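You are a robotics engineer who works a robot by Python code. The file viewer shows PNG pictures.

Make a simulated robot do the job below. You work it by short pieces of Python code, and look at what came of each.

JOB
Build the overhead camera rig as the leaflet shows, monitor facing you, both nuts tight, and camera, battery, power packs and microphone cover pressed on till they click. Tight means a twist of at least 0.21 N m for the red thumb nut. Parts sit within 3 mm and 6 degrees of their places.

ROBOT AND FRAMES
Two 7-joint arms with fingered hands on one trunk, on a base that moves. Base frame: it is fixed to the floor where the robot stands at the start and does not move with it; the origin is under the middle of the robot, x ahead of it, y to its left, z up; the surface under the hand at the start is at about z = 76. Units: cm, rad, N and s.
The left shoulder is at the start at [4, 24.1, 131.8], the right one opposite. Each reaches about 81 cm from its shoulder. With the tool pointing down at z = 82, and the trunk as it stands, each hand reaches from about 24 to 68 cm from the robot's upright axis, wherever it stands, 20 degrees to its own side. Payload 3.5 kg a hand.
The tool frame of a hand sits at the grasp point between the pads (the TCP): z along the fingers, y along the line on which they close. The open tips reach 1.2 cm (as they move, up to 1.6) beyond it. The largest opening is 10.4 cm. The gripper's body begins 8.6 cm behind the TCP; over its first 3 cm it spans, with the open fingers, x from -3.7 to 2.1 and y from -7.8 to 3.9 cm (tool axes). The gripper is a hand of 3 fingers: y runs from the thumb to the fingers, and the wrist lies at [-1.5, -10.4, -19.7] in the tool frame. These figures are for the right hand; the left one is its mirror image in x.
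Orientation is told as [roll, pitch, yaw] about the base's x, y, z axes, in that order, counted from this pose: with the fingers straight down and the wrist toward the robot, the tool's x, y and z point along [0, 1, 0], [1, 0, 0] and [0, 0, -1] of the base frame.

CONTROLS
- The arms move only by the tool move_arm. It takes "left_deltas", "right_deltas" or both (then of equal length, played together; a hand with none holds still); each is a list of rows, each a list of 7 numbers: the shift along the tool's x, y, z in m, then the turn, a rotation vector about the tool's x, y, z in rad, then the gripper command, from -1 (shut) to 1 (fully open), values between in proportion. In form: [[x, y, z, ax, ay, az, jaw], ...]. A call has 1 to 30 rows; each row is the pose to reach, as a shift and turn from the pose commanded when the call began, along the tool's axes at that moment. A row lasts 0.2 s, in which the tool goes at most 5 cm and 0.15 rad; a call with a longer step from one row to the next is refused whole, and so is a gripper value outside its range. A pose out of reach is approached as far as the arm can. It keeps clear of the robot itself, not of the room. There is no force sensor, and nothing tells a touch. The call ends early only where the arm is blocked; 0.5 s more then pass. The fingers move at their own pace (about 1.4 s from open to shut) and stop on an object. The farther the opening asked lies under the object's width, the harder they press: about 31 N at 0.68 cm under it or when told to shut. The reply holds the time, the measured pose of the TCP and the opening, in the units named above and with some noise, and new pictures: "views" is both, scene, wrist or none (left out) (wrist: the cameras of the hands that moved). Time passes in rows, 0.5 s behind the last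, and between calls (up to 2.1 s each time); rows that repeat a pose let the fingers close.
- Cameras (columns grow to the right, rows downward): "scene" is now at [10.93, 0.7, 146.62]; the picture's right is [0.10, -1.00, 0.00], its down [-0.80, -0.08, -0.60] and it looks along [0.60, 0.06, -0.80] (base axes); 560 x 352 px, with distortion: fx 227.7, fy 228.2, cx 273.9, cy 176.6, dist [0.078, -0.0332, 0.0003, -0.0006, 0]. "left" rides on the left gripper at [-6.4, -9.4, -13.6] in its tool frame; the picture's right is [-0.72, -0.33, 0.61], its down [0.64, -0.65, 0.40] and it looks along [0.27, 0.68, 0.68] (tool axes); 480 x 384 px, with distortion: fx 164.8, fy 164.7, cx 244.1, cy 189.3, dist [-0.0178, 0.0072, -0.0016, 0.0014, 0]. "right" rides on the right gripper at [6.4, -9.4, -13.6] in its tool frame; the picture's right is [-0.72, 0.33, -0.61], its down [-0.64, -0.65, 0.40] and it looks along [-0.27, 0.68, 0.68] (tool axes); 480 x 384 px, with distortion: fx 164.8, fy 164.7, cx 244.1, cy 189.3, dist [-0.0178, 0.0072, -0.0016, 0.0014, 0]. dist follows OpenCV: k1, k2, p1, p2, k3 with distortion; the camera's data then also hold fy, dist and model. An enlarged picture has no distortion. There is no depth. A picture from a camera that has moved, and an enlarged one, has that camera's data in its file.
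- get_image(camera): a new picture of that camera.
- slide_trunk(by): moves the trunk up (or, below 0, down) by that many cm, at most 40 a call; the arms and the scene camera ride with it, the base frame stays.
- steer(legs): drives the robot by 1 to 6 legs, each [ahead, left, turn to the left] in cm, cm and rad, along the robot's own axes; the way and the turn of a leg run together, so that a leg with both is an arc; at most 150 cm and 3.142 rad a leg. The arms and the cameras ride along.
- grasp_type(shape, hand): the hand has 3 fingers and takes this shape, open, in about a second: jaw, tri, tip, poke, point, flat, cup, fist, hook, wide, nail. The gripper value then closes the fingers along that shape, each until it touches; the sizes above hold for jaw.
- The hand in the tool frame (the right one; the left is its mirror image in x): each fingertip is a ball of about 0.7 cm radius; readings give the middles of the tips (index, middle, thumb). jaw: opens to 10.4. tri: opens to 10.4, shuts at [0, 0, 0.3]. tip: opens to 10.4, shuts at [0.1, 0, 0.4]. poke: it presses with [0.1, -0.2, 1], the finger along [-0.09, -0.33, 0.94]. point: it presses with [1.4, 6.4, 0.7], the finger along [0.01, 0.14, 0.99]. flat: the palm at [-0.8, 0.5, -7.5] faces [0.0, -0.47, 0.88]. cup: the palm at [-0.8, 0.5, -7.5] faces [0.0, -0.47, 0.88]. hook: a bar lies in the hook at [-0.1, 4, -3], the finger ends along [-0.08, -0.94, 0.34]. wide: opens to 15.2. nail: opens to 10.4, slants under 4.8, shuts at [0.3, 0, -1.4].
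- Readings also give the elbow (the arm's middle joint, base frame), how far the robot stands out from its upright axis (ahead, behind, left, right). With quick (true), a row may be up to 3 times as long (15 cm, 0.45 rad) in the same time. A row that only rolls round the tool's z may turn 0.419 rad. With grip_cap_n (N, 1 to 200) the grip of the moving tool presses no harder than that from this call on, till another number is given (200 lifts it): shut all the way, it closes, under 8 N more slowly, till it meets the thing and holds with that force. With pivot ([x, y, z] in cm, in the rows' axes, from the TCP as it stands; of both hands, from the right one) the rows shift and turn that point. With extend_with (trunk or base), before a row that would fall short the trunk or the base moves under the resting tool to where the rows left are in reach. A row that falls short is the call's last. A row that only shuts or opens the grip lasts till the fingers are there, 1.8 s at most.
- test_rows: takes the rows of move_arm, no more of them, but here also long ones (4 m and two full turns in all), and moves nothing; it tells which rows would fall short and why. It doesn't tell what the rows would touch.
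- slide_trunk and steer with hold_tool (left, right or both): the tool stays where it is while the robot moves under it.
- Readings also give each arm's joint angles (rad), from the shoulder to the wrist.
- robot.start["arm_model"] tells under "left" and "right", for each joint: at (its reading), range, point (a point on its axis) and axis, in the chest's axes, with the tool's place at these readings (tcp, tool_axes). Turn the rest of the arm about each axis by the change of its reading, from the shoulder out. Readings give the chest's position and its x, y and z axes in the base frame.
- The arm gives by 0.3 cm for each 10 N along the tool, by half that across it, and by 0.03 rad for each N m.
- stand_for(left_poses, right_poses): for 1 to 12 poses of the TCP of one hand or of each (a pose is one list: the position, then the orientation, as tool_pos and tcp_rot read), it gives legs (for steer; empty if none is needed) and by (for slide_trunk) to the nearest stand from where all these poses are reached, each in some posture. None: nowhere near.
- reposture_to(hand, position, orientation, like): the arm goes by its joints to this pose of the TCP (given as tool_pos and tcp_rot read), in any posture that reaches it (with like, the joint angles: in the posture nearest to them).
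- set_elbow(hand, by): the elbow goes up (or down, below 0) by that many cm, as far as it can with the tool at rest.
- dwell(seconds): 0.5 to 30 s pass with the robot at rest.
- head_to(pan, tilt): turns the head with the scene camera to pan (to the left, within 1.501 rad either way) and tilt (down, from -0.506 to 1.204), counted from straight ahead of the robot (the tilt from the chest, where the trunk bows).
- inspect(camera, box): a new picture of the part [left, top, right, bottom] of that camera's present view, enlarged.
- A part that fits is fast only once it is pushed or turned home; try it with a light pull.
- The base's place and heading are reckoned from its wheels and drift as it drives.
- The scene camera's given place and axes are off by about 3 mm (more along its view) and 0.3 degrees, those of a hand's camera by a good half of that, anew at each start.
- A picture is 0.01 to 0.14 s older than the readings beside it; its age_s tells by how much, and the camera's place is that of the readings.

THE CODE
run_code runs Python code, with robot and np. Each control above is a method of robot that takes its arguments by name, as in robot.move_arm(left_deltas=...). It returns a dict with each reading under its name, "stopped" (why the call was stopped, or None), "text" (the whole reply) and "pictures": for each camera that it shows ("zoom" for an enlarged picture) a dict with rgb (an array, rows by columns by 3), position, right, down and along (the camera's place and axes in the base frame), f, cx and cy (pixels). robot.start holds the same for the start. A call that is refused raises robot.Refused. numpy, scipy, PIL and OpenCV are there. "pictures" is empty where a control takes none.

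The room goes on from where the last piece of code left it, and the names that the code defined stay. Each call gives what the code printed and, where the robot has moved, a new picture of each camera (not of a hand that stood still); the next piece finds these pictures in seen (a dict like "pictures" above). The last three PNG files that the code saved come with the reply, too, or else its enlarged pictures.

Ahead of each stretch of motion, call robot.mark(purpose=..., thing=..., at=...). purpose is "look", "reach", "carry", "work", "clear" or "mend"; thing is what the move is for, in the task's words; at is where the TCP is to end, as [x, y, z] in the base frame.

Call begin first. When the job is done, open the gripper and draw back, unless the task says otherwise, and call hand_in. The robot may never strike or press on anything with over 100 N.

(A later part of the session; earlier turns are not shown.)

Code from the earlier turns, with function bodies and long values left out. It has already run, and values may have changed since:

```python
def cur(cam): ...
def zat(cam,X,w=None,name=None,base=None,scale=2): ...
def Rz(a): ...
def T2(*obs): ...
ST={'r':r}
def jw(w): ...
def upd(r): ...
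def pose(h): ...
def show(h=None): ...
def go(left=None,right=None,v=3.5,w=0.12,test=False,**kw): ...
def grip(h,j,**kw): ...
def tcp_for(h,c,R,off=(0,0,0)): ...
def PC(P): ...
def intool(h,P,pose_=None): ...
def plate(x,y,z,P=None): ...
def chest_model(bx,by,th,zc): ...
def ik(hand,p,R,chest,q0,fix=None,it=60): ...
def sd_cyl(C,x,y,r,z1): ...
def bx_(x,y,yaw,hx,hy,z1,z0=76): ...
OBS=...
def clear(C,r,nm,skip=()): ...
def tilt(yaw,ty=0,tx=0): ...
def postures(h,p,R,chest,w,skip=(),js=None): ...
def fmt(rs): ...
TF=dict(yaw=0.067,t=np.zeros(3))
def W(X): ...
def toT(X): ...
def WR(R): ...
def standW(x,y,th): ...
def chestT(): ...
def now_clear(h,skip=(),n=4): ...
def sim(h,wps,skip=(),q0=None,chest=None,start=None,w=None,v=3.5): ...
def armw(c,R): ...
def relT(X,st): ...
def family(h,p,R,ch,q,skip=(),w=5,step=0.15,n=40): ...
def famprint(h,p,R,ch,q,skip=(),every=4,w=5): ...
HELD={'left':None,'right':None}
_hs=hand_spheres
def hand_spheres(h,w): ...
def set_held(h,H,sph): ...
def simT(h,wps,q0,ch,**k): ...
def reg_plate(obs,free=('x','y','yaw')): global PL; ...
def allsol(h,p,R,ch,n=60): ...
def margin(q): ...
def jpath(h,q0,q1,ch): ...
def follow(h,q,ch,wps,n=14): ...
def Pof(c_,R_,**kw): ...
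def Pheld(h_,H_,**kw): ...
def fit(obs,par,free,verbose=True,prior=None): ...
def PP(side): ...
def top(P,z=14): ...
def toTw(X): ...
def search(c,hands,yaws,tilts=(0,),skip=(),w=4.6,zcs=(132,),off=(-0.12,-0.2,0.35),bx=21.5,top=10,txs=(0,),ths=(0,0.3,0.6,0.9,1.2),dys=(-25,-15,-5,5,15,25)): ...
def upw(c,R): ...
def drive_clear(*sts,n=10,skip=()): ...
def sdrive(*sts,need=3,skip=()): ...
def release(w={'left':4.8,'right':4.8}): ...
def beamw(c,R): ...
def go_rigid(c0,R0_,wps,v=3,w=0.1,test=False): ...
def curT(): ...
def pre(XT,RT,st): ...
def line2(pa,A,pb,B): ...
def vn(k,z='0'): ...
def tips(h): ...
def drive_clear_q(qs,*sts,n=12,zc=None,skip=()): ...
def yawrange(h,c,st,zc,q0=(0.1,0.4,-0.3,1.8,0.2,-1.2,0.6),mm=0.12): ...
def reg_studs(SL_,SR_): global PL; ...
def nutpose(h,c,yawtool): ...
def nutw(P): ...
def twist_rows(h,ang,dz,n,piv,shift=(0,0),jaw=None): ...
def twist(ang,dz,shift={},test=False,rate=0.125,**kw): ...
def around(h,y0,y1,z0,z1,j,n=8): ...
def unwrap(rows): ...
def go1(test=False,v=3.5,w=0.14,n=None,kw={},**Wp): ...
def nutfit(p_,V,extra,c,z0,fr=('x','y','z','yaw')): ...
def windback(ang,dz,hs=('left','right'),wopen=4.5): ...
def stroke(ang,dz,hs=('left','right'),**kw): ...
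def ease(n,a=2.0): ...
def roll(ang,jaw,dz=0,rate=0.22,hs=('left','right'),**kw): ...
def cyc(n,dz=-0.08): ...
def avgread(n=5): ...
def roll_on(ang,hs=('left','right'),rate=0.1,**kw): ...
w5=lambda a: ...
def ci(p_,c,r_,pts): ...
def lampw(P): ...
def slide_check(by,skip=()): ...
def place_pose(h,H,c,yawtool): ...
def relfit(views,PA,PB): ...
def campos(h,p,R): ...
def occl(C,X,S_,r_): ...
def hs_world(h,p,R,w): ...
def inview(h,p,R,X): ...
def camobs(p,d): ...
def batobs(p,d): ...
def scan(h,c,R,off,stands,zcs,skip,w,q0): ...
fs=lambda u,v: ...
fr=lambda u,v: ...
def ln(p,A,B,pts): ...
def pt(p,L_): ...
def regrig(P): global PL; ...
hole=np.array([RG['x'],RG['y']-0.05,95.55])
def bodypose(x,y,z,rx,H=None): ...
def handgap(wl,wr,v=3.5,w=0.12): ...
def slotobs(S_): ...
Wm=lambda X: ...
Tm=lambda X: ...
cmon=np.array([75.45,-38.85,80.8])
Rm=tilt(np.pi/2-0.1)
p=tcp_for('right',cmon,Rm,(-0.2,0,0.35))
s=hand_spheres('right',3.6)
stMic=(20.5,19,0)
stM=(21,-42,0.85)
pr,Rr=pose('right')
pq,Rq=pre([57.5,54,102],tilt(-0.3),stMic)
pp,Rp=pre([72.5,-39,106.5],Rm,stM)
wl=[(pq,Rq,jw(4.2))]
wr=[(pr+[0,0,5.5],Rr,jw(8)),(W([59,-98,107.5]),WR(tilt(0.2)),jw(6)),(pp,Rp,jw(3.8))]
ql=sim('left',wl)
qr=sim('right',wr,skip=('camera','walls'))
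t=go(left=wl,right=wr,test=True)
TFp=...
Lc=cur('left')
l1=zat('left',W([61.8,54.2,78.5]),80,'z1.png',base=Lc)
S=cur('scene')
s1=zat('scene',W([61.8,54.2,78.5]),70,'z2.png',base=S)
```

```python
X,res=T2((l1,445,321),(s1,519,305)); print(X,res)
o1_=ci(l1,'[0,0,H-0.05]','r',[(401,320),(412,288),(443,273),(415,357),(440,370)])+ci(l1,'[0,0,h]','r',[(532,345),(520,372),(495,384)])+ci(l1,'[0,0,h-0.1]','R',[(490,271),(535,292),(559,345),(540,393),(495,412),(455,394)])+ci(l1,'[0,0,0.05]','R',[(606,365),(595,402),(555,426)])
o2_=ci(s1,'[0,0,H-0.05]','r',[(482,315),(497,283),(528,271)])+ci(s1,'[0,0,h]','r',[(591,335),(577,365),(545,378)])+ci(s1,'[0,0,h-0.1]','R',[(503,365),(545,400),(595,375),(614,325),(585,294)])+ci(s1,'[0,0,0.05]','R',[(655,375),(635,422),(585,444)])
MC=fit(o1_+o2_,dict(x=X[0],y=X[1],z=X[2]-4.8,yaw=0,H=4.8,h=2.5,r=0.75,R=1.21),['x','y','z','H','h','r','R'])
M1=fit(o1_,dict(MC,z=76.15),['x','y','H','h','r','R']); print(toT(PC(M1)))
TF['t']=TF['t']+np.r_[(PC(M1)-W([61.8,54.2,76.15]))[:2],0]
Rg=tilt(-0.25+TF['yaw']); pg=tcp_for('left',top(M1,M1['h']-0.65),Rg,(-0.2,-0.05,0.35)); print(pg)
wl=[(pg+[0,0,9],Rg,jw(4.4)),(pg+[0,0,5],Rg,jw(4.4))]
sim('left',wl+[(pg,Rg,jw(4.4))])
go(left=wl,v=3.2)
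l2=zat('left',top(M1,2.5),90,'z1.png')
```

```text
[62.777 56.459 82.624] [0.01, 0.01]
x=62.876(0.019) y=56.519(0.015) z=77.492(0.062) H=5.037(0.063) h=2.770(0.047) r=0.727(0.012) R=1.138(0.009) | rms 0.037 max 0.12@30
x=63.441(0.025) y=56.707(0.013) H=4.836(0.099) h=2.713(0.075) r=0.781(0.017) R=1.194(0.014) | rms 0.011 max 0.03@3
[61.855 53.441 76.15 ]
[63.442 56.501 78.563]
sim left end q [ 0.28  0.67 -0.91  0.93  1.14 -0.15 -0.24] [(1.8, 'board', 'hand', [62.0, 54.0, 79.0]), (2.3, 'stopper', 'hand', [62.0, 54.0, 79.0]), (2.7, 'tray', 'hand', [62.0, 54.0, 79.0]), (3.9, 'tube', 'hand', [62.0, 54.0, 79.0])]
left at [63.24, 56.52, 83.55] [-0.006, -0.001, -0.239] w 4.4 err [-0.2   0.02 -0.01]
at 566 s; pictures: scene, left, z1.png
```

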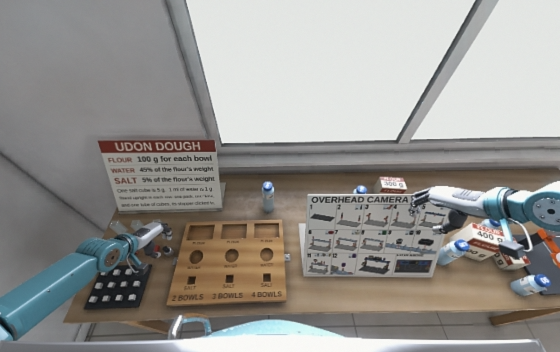

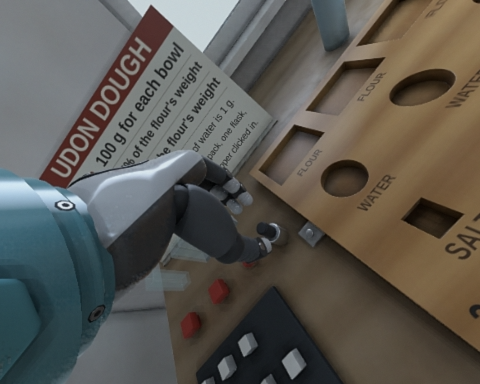

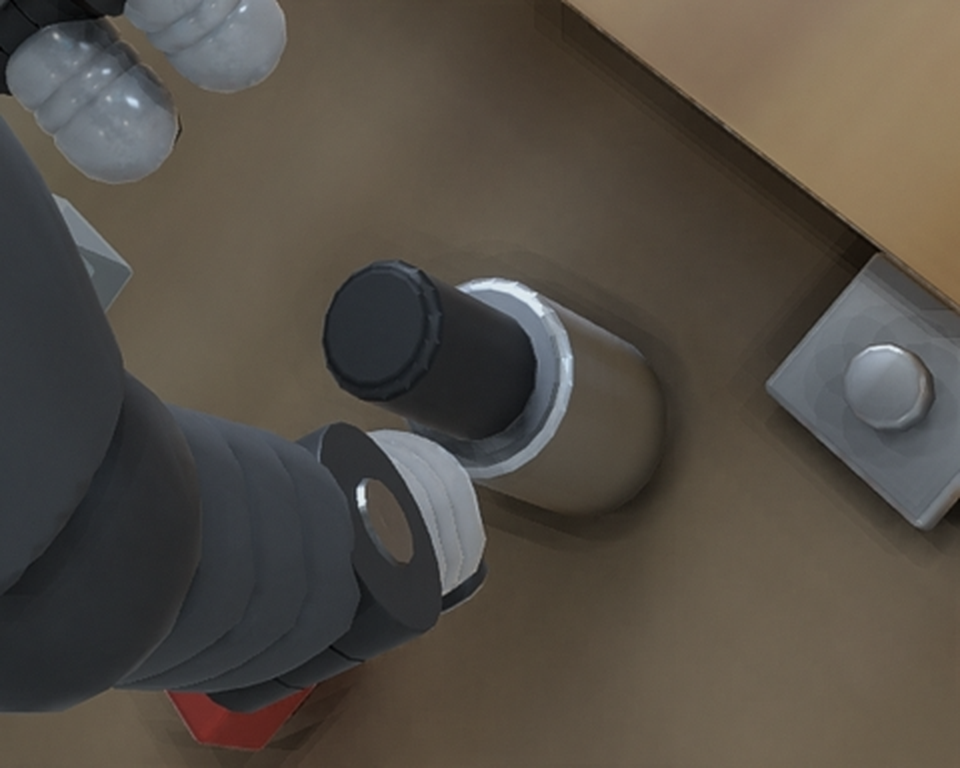

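```python
o3_=ci(l2,'[0,0,H-0.1]','r',[(323,332),(340,285),(385,260),(333,375),(370,400)])+ci(l2,'[0,0,h]','r',[(537,368),(522,412),(480,440),(525,330)])+ci(l2,'[0,0,h-0.1]','R',[(495,278),(548,303),(574,365),(555,435),(500,476)])+ci(l2,'[0,0,0.05]','R',[(665,420),(648,475),(595,515),(650,368)])
M2=fit(o1_+o3_,M1,['x','y','z','H','h','r','R']); M3=fit(o3_,M2,['x','y'])
pg=tcp_for('left',top(M3,M3['h']-0.7),Rg,(-0.2,-0.05,0.35)); print(pg,ST['r']['left_joint angles'])
```

```text
x=63.526(0.031) y=56.704(0.014) z=75.934(0.08) H=4.919(0.058) h=2.672(0.044) r=0.785(0.011) R=1.210(0.01) | rms 0.021 max 0.06@4
x=63.534(0.01) y=56.671(0.01) | rms 0.009 max 0.03@1
[63.536 56.465 78.256] [0.112, 0.747, -0.627, 1.248, 0.801, -0.358, -0.002]
at 566 s; pictures: none, as the robot has not moved
```

```python
pg[2]=78.42
go(left=[(pg+[0,0,2.5],Rg,jw(4.2)),(pg,Rg,jw(4.2))],v=1.6)
p,R=pose('left'); print('mic in tool',(R.T@(top(M3,2.2)-p)).round(2))
if np.abs((R.T@(top(M3,2.2)-p))[:2]-[0.2,-0.05]).max()<0.3: grip('left',-1,grip_cap_n=14)
l3=zat('left',top(M1,2.5),110,'z1.png')
```

```text
left at [63.65, 56.45, 78.39] [0.004, 0.002, -0.238] w 4.24 err [ 0.11 -0.01 -0.03]
mic in tool [ 0.19 -0.16  0.26]
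left grip 1.66 [63.63, 56.44, 78.38] [0.004, 0.002, -0.238] [[-0.64, 1.41, 0.38], [1.12, 1.49, 0.41], [-0.14, -1.61, 0.34]]
at 569 s; pictures: scene, left, z1.png
```

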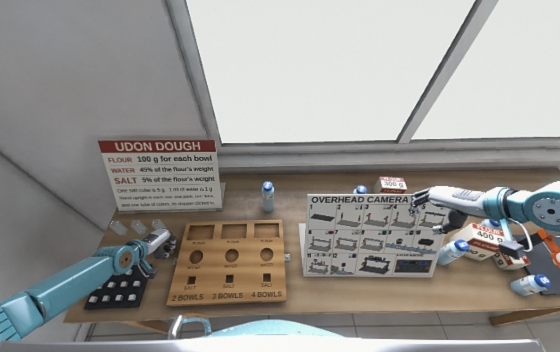

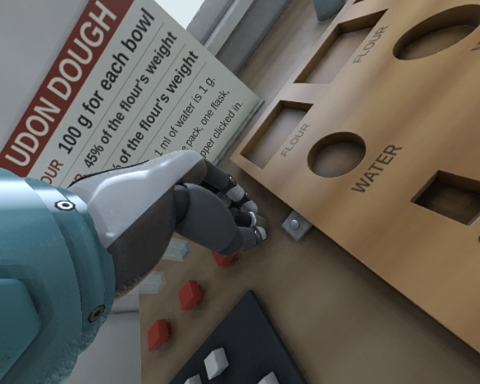

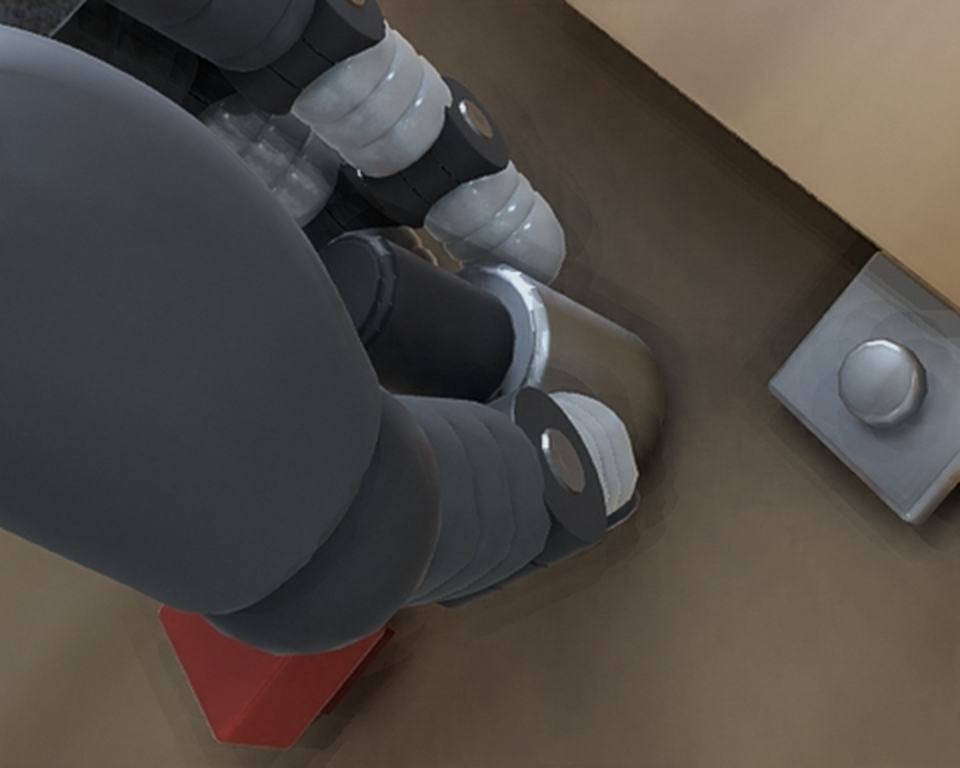

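```python
MS={k:M2[k] for k in('H','h','r','R')}
o4_=ci(l3,'[0,0,h]','r',[(513,335),(505,380),(500,300)])+ci(l3,'[0,0,h-0.1]','R',[(495,263),(535,288),(551,335),(542,380)])+ci(l3,'[0,0,0.05]','R',[(666,410),(655,362),(650,460)])+ci(l3,'[0,0,H-0.1]','r',[(355,230),(335,238)])
MH=fit(o4_,M3,['x','y']); MH['z']=76.1; HM=intool('left',MH)
HELD['left']=np.array([[*(HM[0]+[0,0,-1.0]),1.6]])
pl,Rl=pose('left'); stP=(19,-87.4,0)
pq,Rq=pre([52,-66,106],tilt(-0.6),stP)
wl=[(pl+[0,0,4],Rl,-1),(pl+[-2,-2,14],None,-1),(pq,Rq,-1)]
ql=sim('left',wl,w=1.8); t=go(left=wl,test=True)
drive_clear_q({'left':ql,'right':np.array(ST['r']['right_joint angles'])},stM,n=30)
if 'every row' in t['text']:
    robot.mark(purpose='carry',thing='microphone',at=[65.2,-95,98])
    go(left=wl,v=3.0); l4=zat('left',pose('left')[0],110,'z1.png')
```

```text
x=63.955(0.015) y=56.628(0.013) | rms 0.038 max 0.11@9
left in tool: origin [0.25 0.28 2.28] rot vs upright [-0.004 -0.001  0.238]
sim left end q [ 0.04  0.96 -0.49  2.3   0.67 -1.06  0.28] [(1.5, 'stopper', 'hand', [62.0, 54.0, 79.0]), (2.1, 'board', 'hand', [62.0, 54.0, 79.0]), (4.0, 'tray', 'hand', [62.0, 54.0, 79.0]), (4.1, 'tube', 'hand', [62.0, 54.0, 79.0])]
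12 rows: every row is in reach
left fingertips at the last pose, as now bent (base frame): [[58.2, 40.5, 105.6], [59.2, 41.8, 105.6], [56.0, 42.6, 105.7]]
left (24.6, 'board', 'hand') right (2.6, 'leaflet', 'hand') max x 21.4
left at [57.28, 41.72, 106.2] [-0.005, -0.003, -0.614] w 1.51 err [ 0.02 -0.03  0.2 ]
at 573 s; pictures: scene, left, z1.png
```

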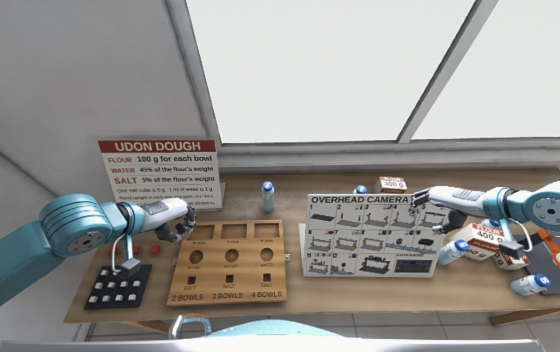

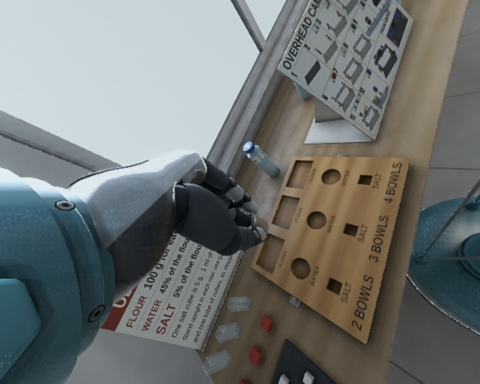

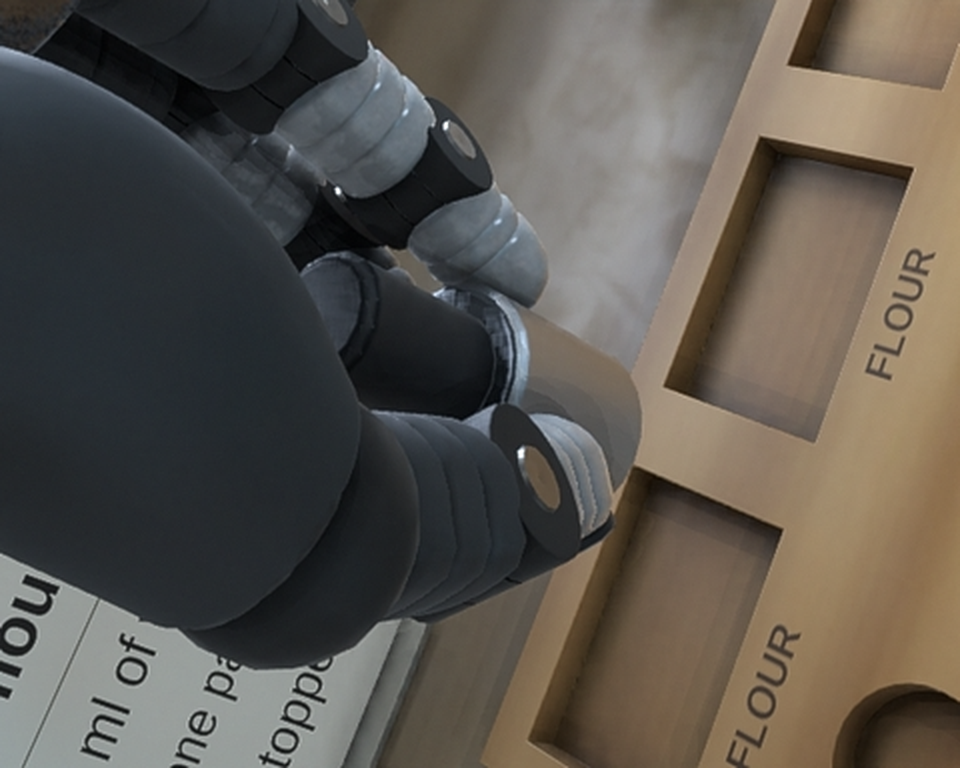

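```python
TF['t']=(TF['t']+TFp['t'])/2
for sts in([(21,-42,0.85)],[(21,-45,0.85)],[(21,-47,0.88)],[(17,-40,0.3),(21,-44,0.85)]):
    print(sts); drive_clear(*sts,n=40)
```

```text
[(21, -42, 0.85)]
drive clear (2.6, 'leaflet', 'hand', 'right') max base x 21.4
[(21, -45, 0.85)]
drive clear (2.6, 'leaflet', 'hand', 'right') max base x 21.4
[(21, -47, 0.88)]
drive clear (2.6, 'leaflet', 'hand', 'right') max base x 21.3
[(17, -40, 0.3), (21, -44, 0.85)]
drive clear (6.3, 'leaflet', 'hand', 'right') max base x 21.6
at 573 s; pictures: none, as the robot has not moved
```

```python
robot.mark(purpose='reach',thing='monitor (microphone held in the left hand)',at=W([75.4,-38.9,81]).round(1).tolist())
sdrive((17,-40,0.3),(21,-44,0.85)); print(curT())
Rc_=cur('right'); r1=zat('right',W([73,-39,79]),110,'z1.png',base=Rc_); S=cur('scene'); s1=zat('scene',W([73,-39,79]),80,'z2.png',base=S)
```

```text
drive clear (6.3, 'leaflet', 'hand', 'right') max base x 21.6
left [29.17, -1.79, 106.14] [0.0, 0.0, 0.267] w 1.55 q [0.045, 0.965, -0.487, 2.302, 0.67, -1.059, 0.284] el [-9.11, -5.87, 124.61]
right [75.77, -37.13, 106.51] [-0.002, -0.003, 1.492] w 3.96 q [-0.133, 1.417, -0.319, 1.969, 1.393, -0.571, -0.255] el [68.02, -72.24, 136.96]
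t 578.0 base [24.27, -40.87, 0.87] chest [24.38, -40.58, 142.81] out [42.5, 24.0, 55.7, 60.4]
[ 21.431 -43.255   0.857]
at 578 s; pictures: scene, right, left, z1.png, z2.png
```

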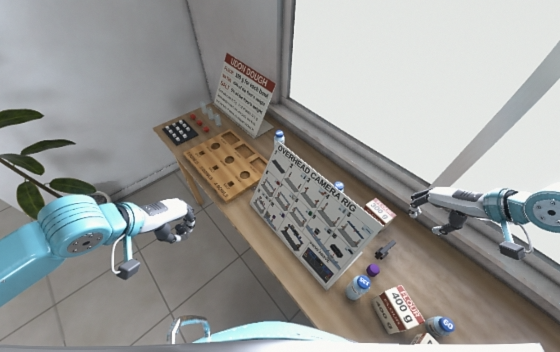

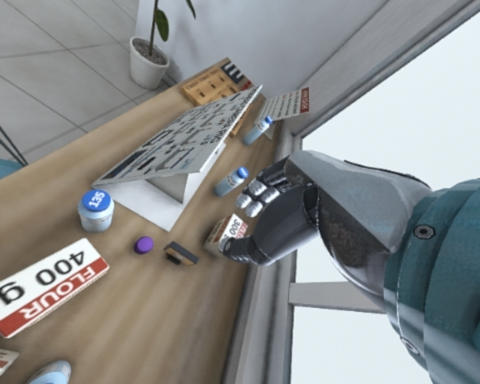

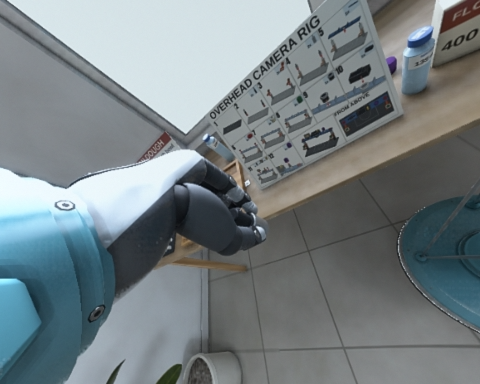

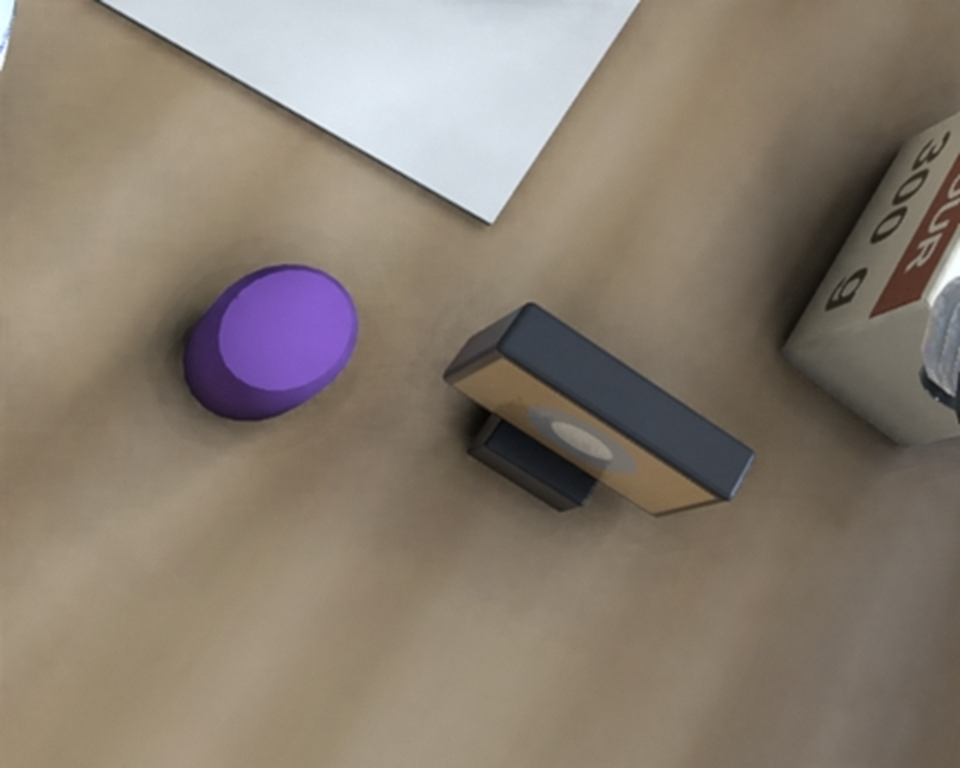

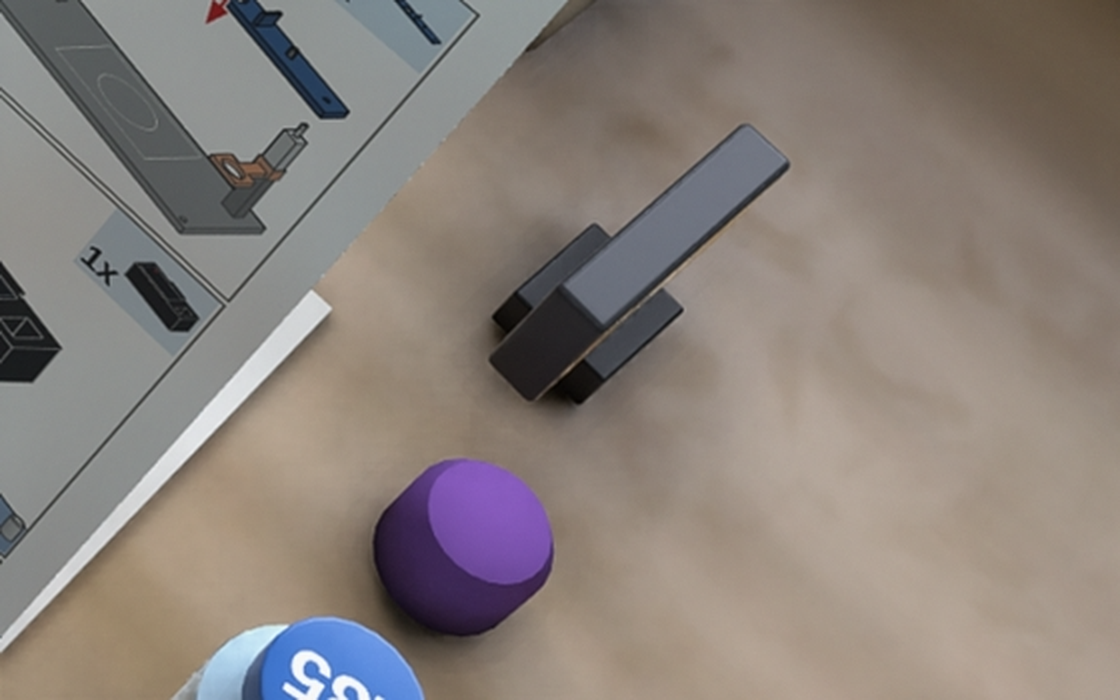

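```python
def monobs(p,d):
    E={'TA':'[a,b,H]','TB':'[-a,b,H]','TC':'[-a,-b,H]','TD':'[a,-b,H]','SA':'[a,b,h]','SB':'[-a,b,h]','SC':'[-a,-b,h]','SD':'[a,-b,h]',
       'FA':'[fa,fb,fh]','FB':'[-fa,fb,fh]','FC':'[-fa,-fb,fh]','FD':'[fa,-fb,fh]','GA':'[fa,fb,0]','GB':'[-fa,fb,0]','GC':'[-fa,-fb,0]','GD':'[fa,-fb,0]'}
    return [(p,E[k],*uv) for k,uv in d.items()]
mA=monobs(r1,dict(TA=(530,301),TB=(496,347),TC=(731,501),TD=(757,454),SB=(443,378),SC=(656,517),FC=(582,505),GC=(563,512),GB=(467,452)))
mS=monobs(s1,dict(TA=(562,286),TB=(605,330),TC=(792,163),TD=(747,122),SA=(487,360),SB=(532,403),FD=(598,222),FA=(516,293),GA=(491,317),FC=(685,311),FB=(603,378),GB=(579,405)))
g=W([75.45,-38.85,76.15]); M0=dict(x=g[0],y=g[1],z=76.15,yaw=1.48,a=0.64,b=3.56,H=6.1,h=1.5,fa=1.45,fb=1.55,fh=1.5)
MN=fit(mA+mS,M0,['x','y','z','yaw','a','b','H','h','fa','fb','fh'])
MNs=fit(mS,dict(MN,z=76.15),['x','y','yaw','a','b','H','h','fa','fb','fh']); MNr=fit(mA,MNs,['x','y','z','yaw']); MNr2=fit(mA,MNs,['x','y','yaw'])
cA=ci(r1,'[0,0,H]','r',[(218,340),(240,293),(295,267),(340,285),(353,325),(325,370),(275,390),(235,376)])+ci(r1,'[0,0,0.05]','R',[(184,365),(205,405),(248,420)])
cS=ci(s1,'[0,0,H]','r',[(428,505),(440,470),(470,460),(520,480),(552,535),(540,572),(505,584),(450,555)])+ci(s1,'[0,0,0.05]','R',[(374,545),(405,605),(460,635)])
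g=W([68.3,-39.6,76.15]); X,res=T2((r1,286,328),(s1,490,522)); print(X,res)
CV=fit(cA+cS,dict(x=X[0],y=X[1],z=X[2]-3.4,yaw=0,H=3.4,r=1.4,R=1.6),['x','y','z','H','r','R']); print(toT(PC(CV)),toT(PC(MNr2)))
```

```text
x=78.682(0.015) y=-35.678(0.007) z=75.451(0.05) yaw=1.491(0.002) a=0.634(0.008) b=3.572(0.01) H=6.777(0.045) h=1.814(0.054) fa=1.338(0.009) fb=1.615(0.012) fh=1.603(0.049) | rms 0.074 max 0.18@18
x=78.139(0.031) y=-35.712(0.008) yaw=1.487(0.003) a=0.649(0.011) b=3.488(0.018) H=6.790(0.055) h=1.774(0.074) fa=1.357(0.011) fb=1.557(0.018) fh=1.768(0.059) | rms 0.028 max 0.07@10
x=78.573(0.031) y=-35.777(0.03) z=76.163(0.118) yaw=1.485(0.003) | rms 0.041 max 0.08@0
x=78.577(0.01) y=-35.773(0.009) yaw=1.485(0.003) | rms 0.040 max 0.08@0
[ 70.994 -36.992  78.87 ] [0.1, 0.1]
x=71.009(0.014) y=-36.974(0.009) z=75.394(0.107) H=3.513(0.11) r=1.432(0.007) R=1.613(0.027) | rms 0.061 max 0.15@21
[ 68.216 -39.948  75.394] [ 75.798 -38.843  76.15 ]
at 578 s; pictures: none, as the robot has not moved
```

```python
OBS['mon']=('box',toT(top(MNr2,3.35)),Rz(MNr2['yaw']-TF['yaw']),[0.65,3.55,3.4])
Rg=tilt(MNr2['yaw']); pg=tcp_for('right',top(MNr2,4.7),Rg,(-0.15,0,0.35)); print(pg)
wr=[(pg+[-0.5,0,11],Rg,jw(3.6)),(pg+[0,0,5],Rg,jw(3.6))]
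sim('right',wr+[(pg,Rg,jw(3.6))],skip=('mon',))
go(right=wr,v=3.0)
r2=zat('right',top(MNr2,3.5),130,'z1.png')
```

```text
[ 78.427 -35.761  81.2  ]
sim right end q [ 0.22  0.62 -0.47  0.86  1.63 -0.6  -1.34] [(2.8, 'fl300', 'hand', [76.0, -39.0, 82.0]), (4.9, 'leaflet', 'hand', [74.0, -39.0, 100.0]), (5.0, 'cover', 'hand', [76.0, -39.0, 81.0]), (6.3, 'fl400', 'cam', [76.0, -39.0, 81.0])]
right at [78.19, -35.84, 86.12] [0.004, -0.001, 1.486] w 3.71 err [-0.24 -0.08 -0.08]
at 581 s; pictures: scene, right, z1.png
```

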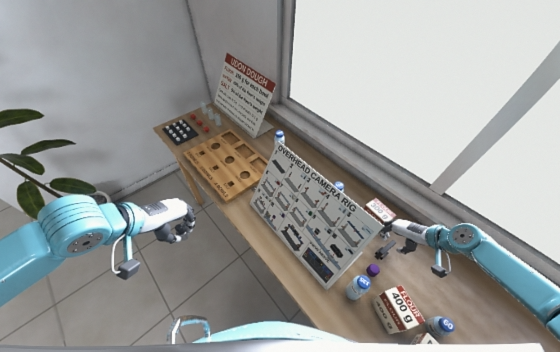

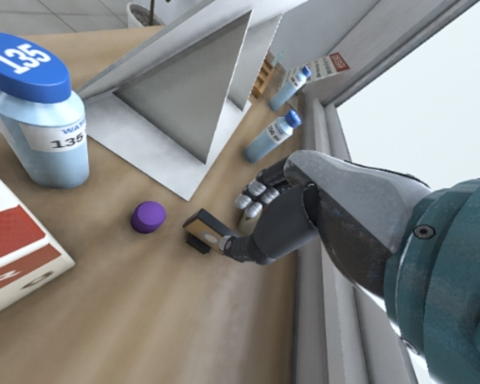

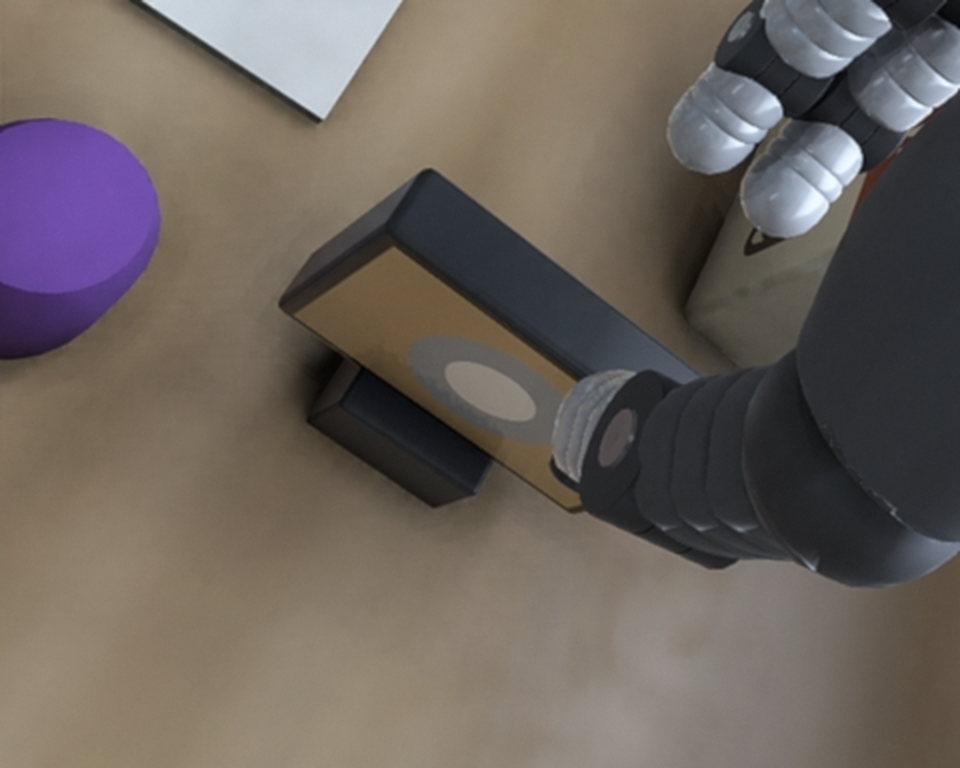

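```python
mB=monobs(r2,dict(TA=(429,166),TB=(386,226),SB=(277,305),SC=(570,514),FC=(477,494),GC=(434,508),GB=(305,421),FB=(336,403)))
MN2=fit(mA+mB,MNr2,['x','y','z','yaw','a','b','H','h','fa','fb','fh']); MN3=fit(mB,MN2,['x','y','yaw'])
Rg=tilt(MN3['yaw']); pg=tcp_for('right',top(MN3,4.7),Rg,(-0.15,0,0.35)); print(pg)
go(right=[(pg+[0,0,2.5],Rg,jw(3.4)),(pg,Rg,jw(3.4))],v=1.6)
p,R=pose('right'); e=R.T@(top(MN3,4.7)-p); print('monitor in tool',e.round(2))
if abs(e[1])<0.3: grip('right',-1,grip_cap_n=16)
r3=zat('right',top(MNr2,3.5),130,'z1.png')
```

```text
x=78.316(0.023) y=-35.953(0.028) z=76.951(0.095) yaw=1.483(0.003) a=0.600(0.011) b=3.453(0.013) H=6.616(0.071) h=1.822(0.072) fa=1.246(0.024) fb=1.549(0.013) fh=1.630(0.057) | rms 0.077 max 0.17@12
x=78.224(0.011) y=-35.894(0.011) yaw=1.492(0.004) | rms 0.039 max 0.09@3
[ 78.075 -35.882  82.001]
right at [78.38, -35.86, 81.9] [0.0, 0.002, 1.495] w 3.18 err [ 0.31  0.02 -0.1 ]
monitor in tool [ 0.15 -0.04  0.25]
right grip 0.9 [78.39, -35.86, 81.9] [-0.002, 0.002, 1.495] [[0.53, 1.17, 0.39], [-1.12, 1.03, 0.43], [-0.06, -1.11, 0.32]]
at 584 s; pictures: scene, right, z1.png
```

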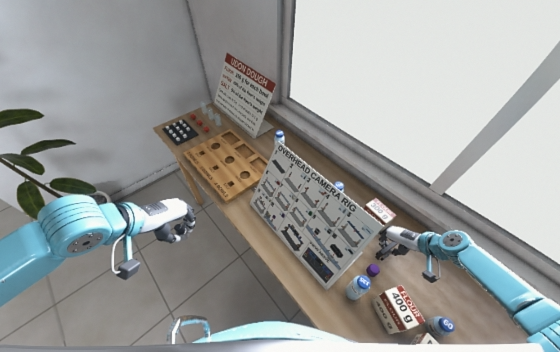

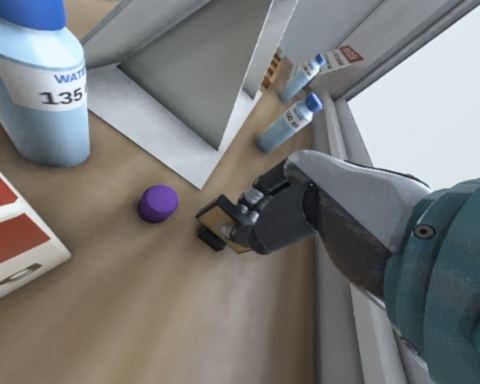

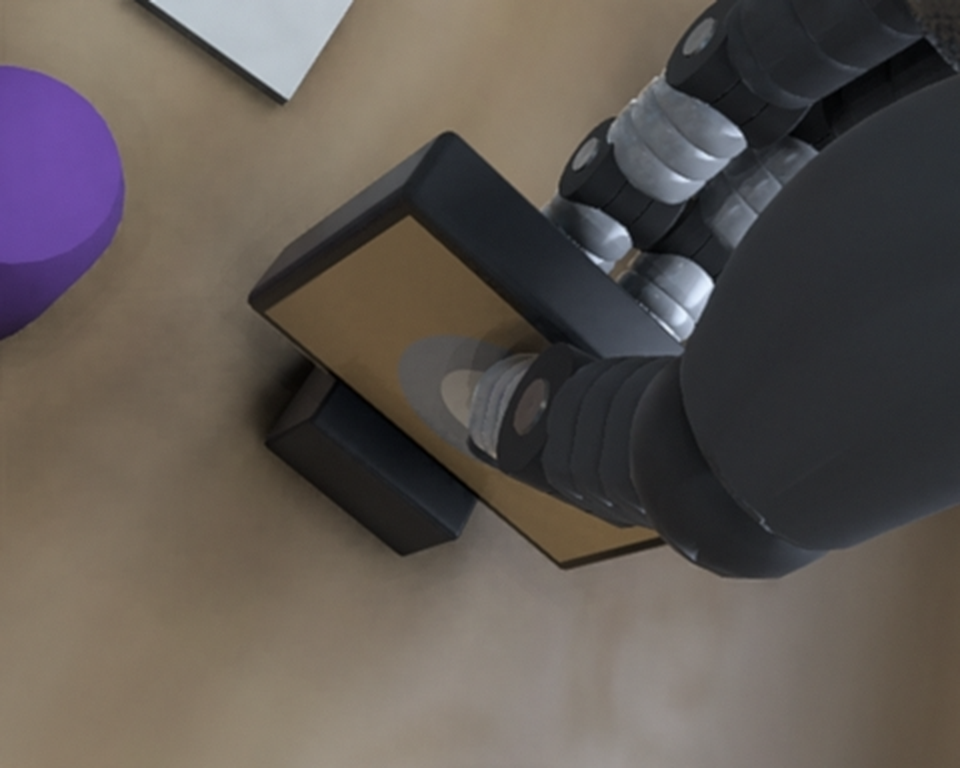

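```python
mC=monobs(r3,dict(TA=(449,127),TB=(404,185),SB=(245,299),SC=(563,572),FC=(459,539),GC=(403,557),GB=(263,443),FB=(309,420)))
MNS=dict(a=0.635,b=3.53,H=6.78,h=1.8,fa=1.33,fb=1.58,fh=1.72)
MN4=fit(mC,dict(MN3,**MNS),['x','y','z','yaw']); HN=intool('right',MN4)
HELD['right']=np.array([[*(HN[0]+HN[1]@[0,y,z]),r] for y,z,r in((0,0.9,2.1),(2.6,2.8,1.3),(-2.6,2.8,1.3),(2.6,5.8,1.3),(-2.6,5.8,1.3))])
OBS.pop('mon',None)
for yb in(-90,-87,-84):
    ch=chest_model(19,yb,0,143); print('base y',yb)
    for h,p,R,w,q0 in(('right',np.array([61.7,-76.5,101.3]),tilt(0),1.0,[0.3,0,-0.7,1.7,-0.3,-1.5,0.7]),('left',np.array([61.7,-98.3,97.9]),tilt(-0.5),1.6,[0.4,0,-0.7,1.5,0.2,-1.3,0.2])):
        for j3 in(-0.5,-0.8,-1.1):
            q=ik(h,p,R,ch,np.array(q0),fix=(2,j3))
            print('   ',h,None if q is None else (q.round(2),round(margin(q),2)))
s=_hs('left',3.6)
for yaw in(0.2,0,-0.3,-0.5,-0.7):
    print(yaw,clear(np.array([61.7,-98.3,97.9])+s[:,:3]@tilt(yaw).T,s[:,3],['hand']*(len(s)-3)+['cam']*3,('walls','beam'))[:3])
```

```text
x=78.533(0.027) y=-36.047(0.032) z=76.430(0.065) yaw=1.429(0.005) | rms 0.028 max 0.05@1
right in tool: origin [-0.15 -0.16  5.47] rot vs upright [ 0.002 -0.002 -0.066]
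base y -90
    right None
    right None
    right (array([ 0.61, -0.3 , -1.1 ,  1.17, -0.18, -1.41,  1.14]), 0.11)
    left (array([ 0.21, -0.34, -0.5 ,  1.39, -0.22, -1.08,  0.04]), 0.06)
    left (array([ 0.38, -0.13, -0.8 ,  1.39, -0.04, -1.12,  0.35]), 0.27)
    left (array([ 0.57,  0.01, -1.1 ,  1.39,  0.13, -1.11,  0.64]), 0.41)
base y -87
    right None
    right (array([ 0.37, -0.34, -0.8 ,  1.31, -0.45, -1.36,  0.86]), 0.06)
    right (array([ 0.59, -0.19, -1.1 ,  1.31, -0.16, -1.45,  1.12]), 0.21)
    left None
    left (array([ 0.4 , -0.22, -0.8 ,  1.29, -0.1 , -1.09,  0.37]), 0.18)
    left (array([ 0.59, -0.09, -1.1 ,  1.29,  0.09, -1.09,  0.65]), 0.32)
base y -84
    right None
    right (array([ 0.35, -0.25, -0.8 ,  1.43, -0.4 , -1.39,  0.82]), 0.15)
    right (array([ 0.57, -0.09, -1.1 ,  1.43, -0.12, -1.47,  1.11]), 0.31)
    left None
    left (array([ 0.43, -0.31, -0.8 ,  1.16, -0.15, -1.06,  0.4 ]), 0.09)
    left (array([ 0.6 , -0.19, -1.1 ,  1.16,  0.06, -1.07,  0.66]), 0.21)
0.2 [(2.7, 'camera', 'hand'), (3.7, 'battery', 'hand'), (4.8, 'postR', 'hand')]
0 [(3.4, 'camera', 'hand'), (4.4, 'battery', 'hand'), (4.7, 'postR', 'hand')]
-0.3 [(3.4, 'camera', 'hand'), (4.0, 'postR', 'hand'), (4.2, 'battery', 'hand')]
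-0.5 [(2.6, 'camera', 'hand'), (3.4, 'battery', 'hand'), (3.5, 'postR', 'hand')]
-0.7 [(2.0, 'camera', 'hand'), (2.7, 'battery', 'hand'), (3.2, 'postR', 'hand')]
at 584 s; pictures: none, as the robot has not moved
```

```python
stMo=(20,-77,0)
pr,Rr=pose('right'); pq,Rq=pre([58,-83,111],tilt(0.1),stMo); print(toT(pq))
wr=[(pr+[0,0,5],Rr,-1),(pr+[-1.5,-3,17],Rr,-1),(W([66,-44,111]),WR(tilt(1.25)),-1),(pq,Rq,-1)]
qr=sim('right',wr,w=1.0); t=go(right=wr,test=True)
ql=np.array(ST['r']['left_joint angles'])
for sts in([stMo],[(17,-52,0.35),stMo],[(16,-55,0.3),stMo]): drive_clear_q({'left':ql,'right':qr},*sts,n=25)
```

```text
[ 50.835 -18.448 111.   ]
no ik at [ 62.3 -42.4 111. ] [ 0.27  1.79 -0.97  2.48  0.4  -0.53  1.1 ]
sim right end q [ 0.27  1.79 -0.97  2.48  0.4  -0.53  1.1 ] [(2.1, 'cover', 'hand', [76.0, -39.0, 83.0]), (3.5, 'fl300', 'hand', [76.0, -39.0, 83.0]), (6.0, 'leaflet', 'hand', [75.0, -41.0, 95.0]), (7.7, 'fl400', 'cam', [76.0, -39.0, 83.0])]
21 rows: right hand would fall short: row 13, 14, 15, 16, 17, 18, 19, 20, 21 (row 13: joint 4 at its end (1 is at the shoulder); short by 1.5 cm and 0.017 rad; another posture of the arm reaches the last pose; with extend_with the robot looks for a place from which the rows are in reach)
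right fingertips at the last pose, as now bent (base frame): [[53.4, -14.4, 110.8], [54.8, -15.4, 110.8], [52.6, -16.6, 110.9]]
left (12.8, 'postL', 'hand') right (2.6, 'battery', 'hand') max x 24.4
left (12.8, 'postL', 'hand') right (5.7, 'camera', 'hand') max x 21.4
left (12.8, 'postL', 'hand') right (6.8, 'camera', 'hand') max x 21.4
at 584 s; pictures: scene
```

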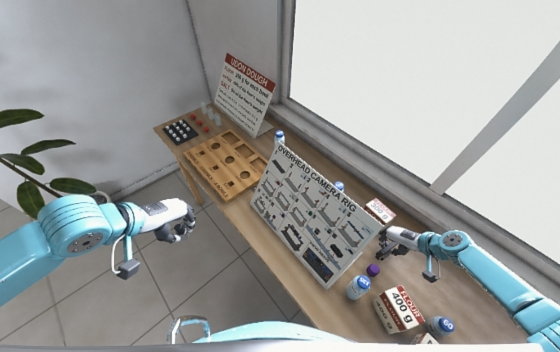

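```python
pq=W([73,-41.5,108])
wr=[(pr+[0,0,5],Rr,-1),(pr+[-0.8,-1.5,15],Rr,-1),(pq,Rr,-1)]
qr=sim('right',wr,w=1.0); t=go(right=wr,test=True)
for sts in([(17,-52,0.35),stMo],[(15,-50,0.2),stMo],[(14,-48,0.1),stMo],[(14,-52,0.15),(19,-77,0)]): drive_clear_q({'left':ql,'right':qr},*sts,n=30)
```

```text
sim right end q [-0.23  1.58 -0.3   2.    1.51 -0.44 -0.27] [(2.1, 'cover', 'hand', [76.0, -39.0, 83.0]), (3.5, 'fl300', 'hand', [76.0, -39.0, 83.0]), (5.8, 'leaflet', 'hand', [75.0, -40.0, 95.0]), (7.7, 'fl400', 'cam', [76.0, -39.0, 83.0])]
10 rows: every row is in reach
right fingertips at the last pose, as now bent (base frame): [[75.2, -37.4, 107.8], [76.8, -37.5, 107.8], [75.6, -39.7, 107.9]]
left (12.8, 'postL', 'hand') right (-0.5, 'battery', 'hand') max x 21.4
left (12.8, 'postL', 'hand') right (1.1, 'battery', 'hand') max x 21.4
left (12.8, 'postL', 'hand') right (2.7, 'camera', 'hand') max x 21.3
left (13.1, 'postL', 'hand') right (1.4, 'camera', 'hand') max x 21.3
at 584 s; pictures: scene
```

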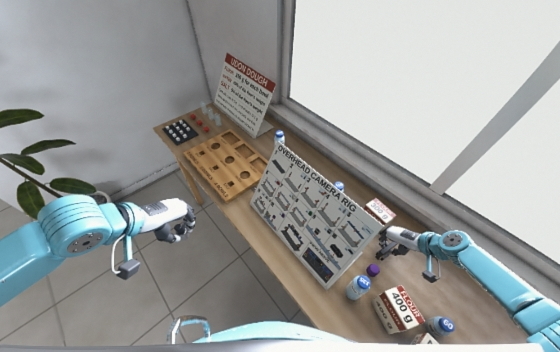

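```python
robot.mark(purpose='carry',thing='monitor',at=[65,-73.3,101.2])
go(right=[(pr+[0,0,5],Rr,-1),(pr+[-0.6,-1.5,12],Rr,-1),(pr+[-1.5,-4,19],Rr,-1)],v=2.6)
upd(robot.slide_trunk(by=8)); show()
pr,Rr=pose('right'); pq,Rq=pre([57,-81,111],tilt(0.05),stMo)
wr=[(W([66,-43,111]),WR(tilt(1.25)),-1),(pq,Rq,-1)]
qr=sim('right',wr,w=1.0); t=go(right=wr,test=True)
ql=np.array(ST['r']['left_joint angles'])
for sts in([(17,-52,0.35),stMo],[(16,-55,0.3),stMo]): drive_clear_q({'left':ql,'right':qr},*sts,n=25)
r4=zat('right',pr+[0,0,-2],130,'z1.png')
```

```text
right at [76.85, -39.95, 101.09] [-0.002, 0.002, 1.495] w 0.84 err [-0.04 -0.09  0.19]
left [29.19, -1.93, 114.07] [-0.002, 0.0, 0.267] w 1.61 q [0.086, 0.991, -0.546, 2.286, 0.672, -1.033, 0.314] el [-9.47, -5.3, 133.12]
right [76.87, -39.89, 108.99] [-0.002, 0.002, 1.495] w 0.83 q [-0.173, 1.318, -0.368, 1.808, 1.482, -0.515, -0.497] el [66.53, -72.54, 141.72]
t 587.8 base [24.27, -40.87, 0.87] chest [24.21, -40.81, 150.71] out [40.1, 24.0, 56.0, 59.7]
sim right end q [ 0.17  0.12 -0.78  1.99 -0.23 -1.54  0.72] [(7.4, 'leaflet', 'hand', [68.0, -43.0, 111.0]), (15.3, 'b135', 'hand', [60.0, -41.0, 111.0]), (15.4, 'support', 'hand', [52.0, -31.0, 111.0]), (16.8, 'fl400', 'hand', [71.0, -43.0, 110.0])]
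14 rows: every row is in reach
right fingertips at the last pose, as now bent (base frame): [[51.3, -13.8, 110.7], [52.6, -15.0, 110.7], [50.4, -16.1, 110.8]]
left (18.2, 'leaflet', 'hand') right (4.4, 'camera', 'hand') max x 21.4
left (18.8, 'postL', 'hand') right (4.4, 'camera', 'hand') max x 21.4
at 588 s; pictures: scene, right, left, z1.png
```

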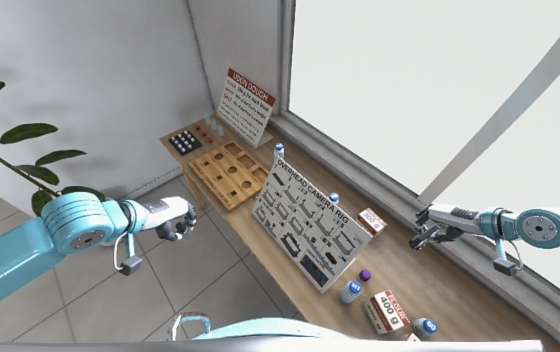

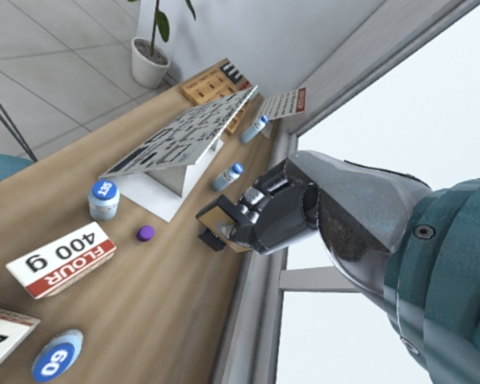

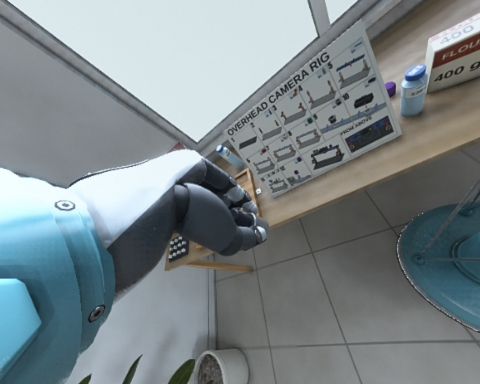

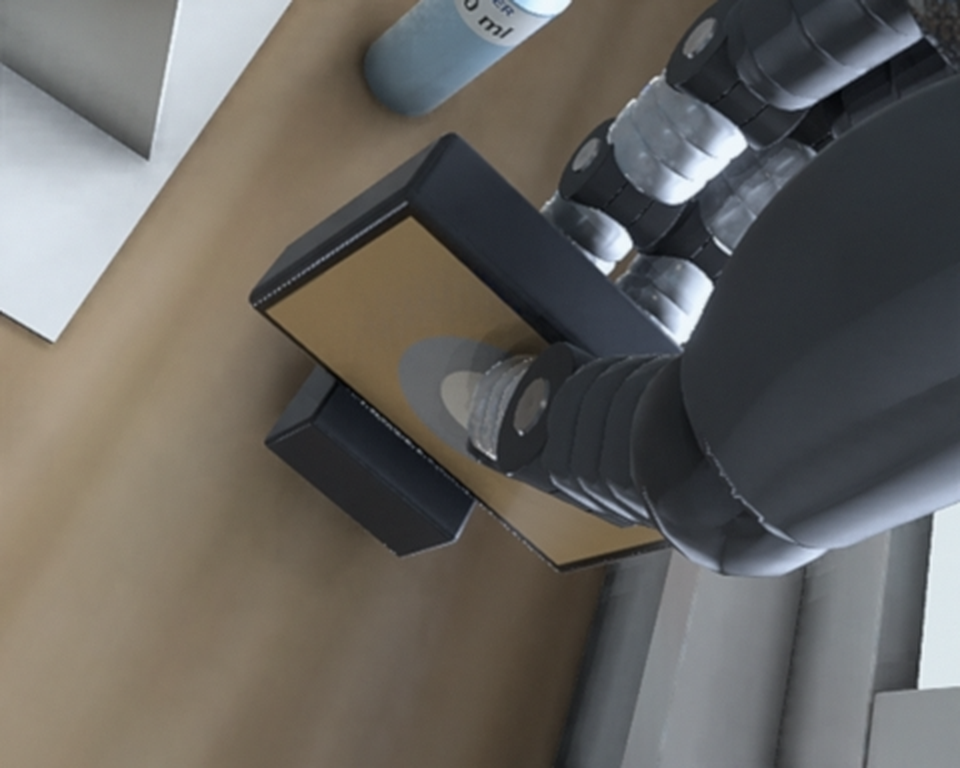

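```python
pl2,Rl2=pre([54,-57,107],tilt(-0.9),stMo); wl=[(pl2,Rl2,-1)]
handgap(wl,wr); ql=sim('left',wl,w=1.6)
drive_clear_q({'left':ql,'right':qr},(17,-52,0.35),stMo,n=25)
go(left=wl,right=wr,v=3.0,w=0.1)
TF['t']=TFp['t'].copy()
sdrive((17,-52,0.35),stMo); print(curT())
peg=plate(0,10.86,95.55-77.2)
S=cur('scene'); c=zat('scene',plate(0,3,95.55-77.2),150,'z3.png',base=S); a=zat('right',peg,130,'z1.png'); b=zat('left',peg+[0,-3,3],130,'z2.png')
```

```text
hand gap [53. 51. 49. 47. 45. 42. 39. 35. 32. 28. 24. 20. 16. 16.]
sim left end q [ 0.19  0.92 -0.74  2.    0.89 -0.82 -0.16] [(33.1, 'leaflet', 'hand', [29.0, -4.0, 107.0]), (33.1, 'support', 'hand', [29.0, -4.0, 107.0]), (35.1, 'board', 'hand', [29.0, -4.0, 107.0]), (45.7, 'b135', 'hand', [29.0, -4.0, 107.0])]
left (12.1, 'postL', 'hand') right (4.4, 'camera', 'hand') max x 21.4
left at [30.87, -1.84, 106.98] [0.0, 0.003, -0.028] w 1.61 err [-0.04  0.15 -0.02]
right at [51.09, -15.27, 111.08] [0.005, -0.003, 0.919] w 0.82 err [-0.1  -0.1   0.08]
drive clear (4.4, 'camera', 'hand', 'right') max base x 21.4
left [57.29, -54.51, 106.96] [0.001, 0.004, -0.897] w 1.61 q [0.199, 0.915, -0.735, 1.986, 0.892, -0.831, -0.169] el [30.87, -27.92, 131.98]
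right [59.99, -78.7, 111.11] [0.0, -0.001, 0.049] w 0.81 q [0.225, 0.173, -0.84, 1.991, -0.187, -1.557, 0.794] el [33.36, -101.72, 121.85]
t 595.1 base [22.95, -74.27, 0.002] chest [23.0, -74.68, 150.86] out [42.3, 24.0, 54.4, 34.1]
[ 19.718 -77.016  -0.011]
at 595 s; pictures: scene, right, left, z3.png, z1.png, z2.png
```

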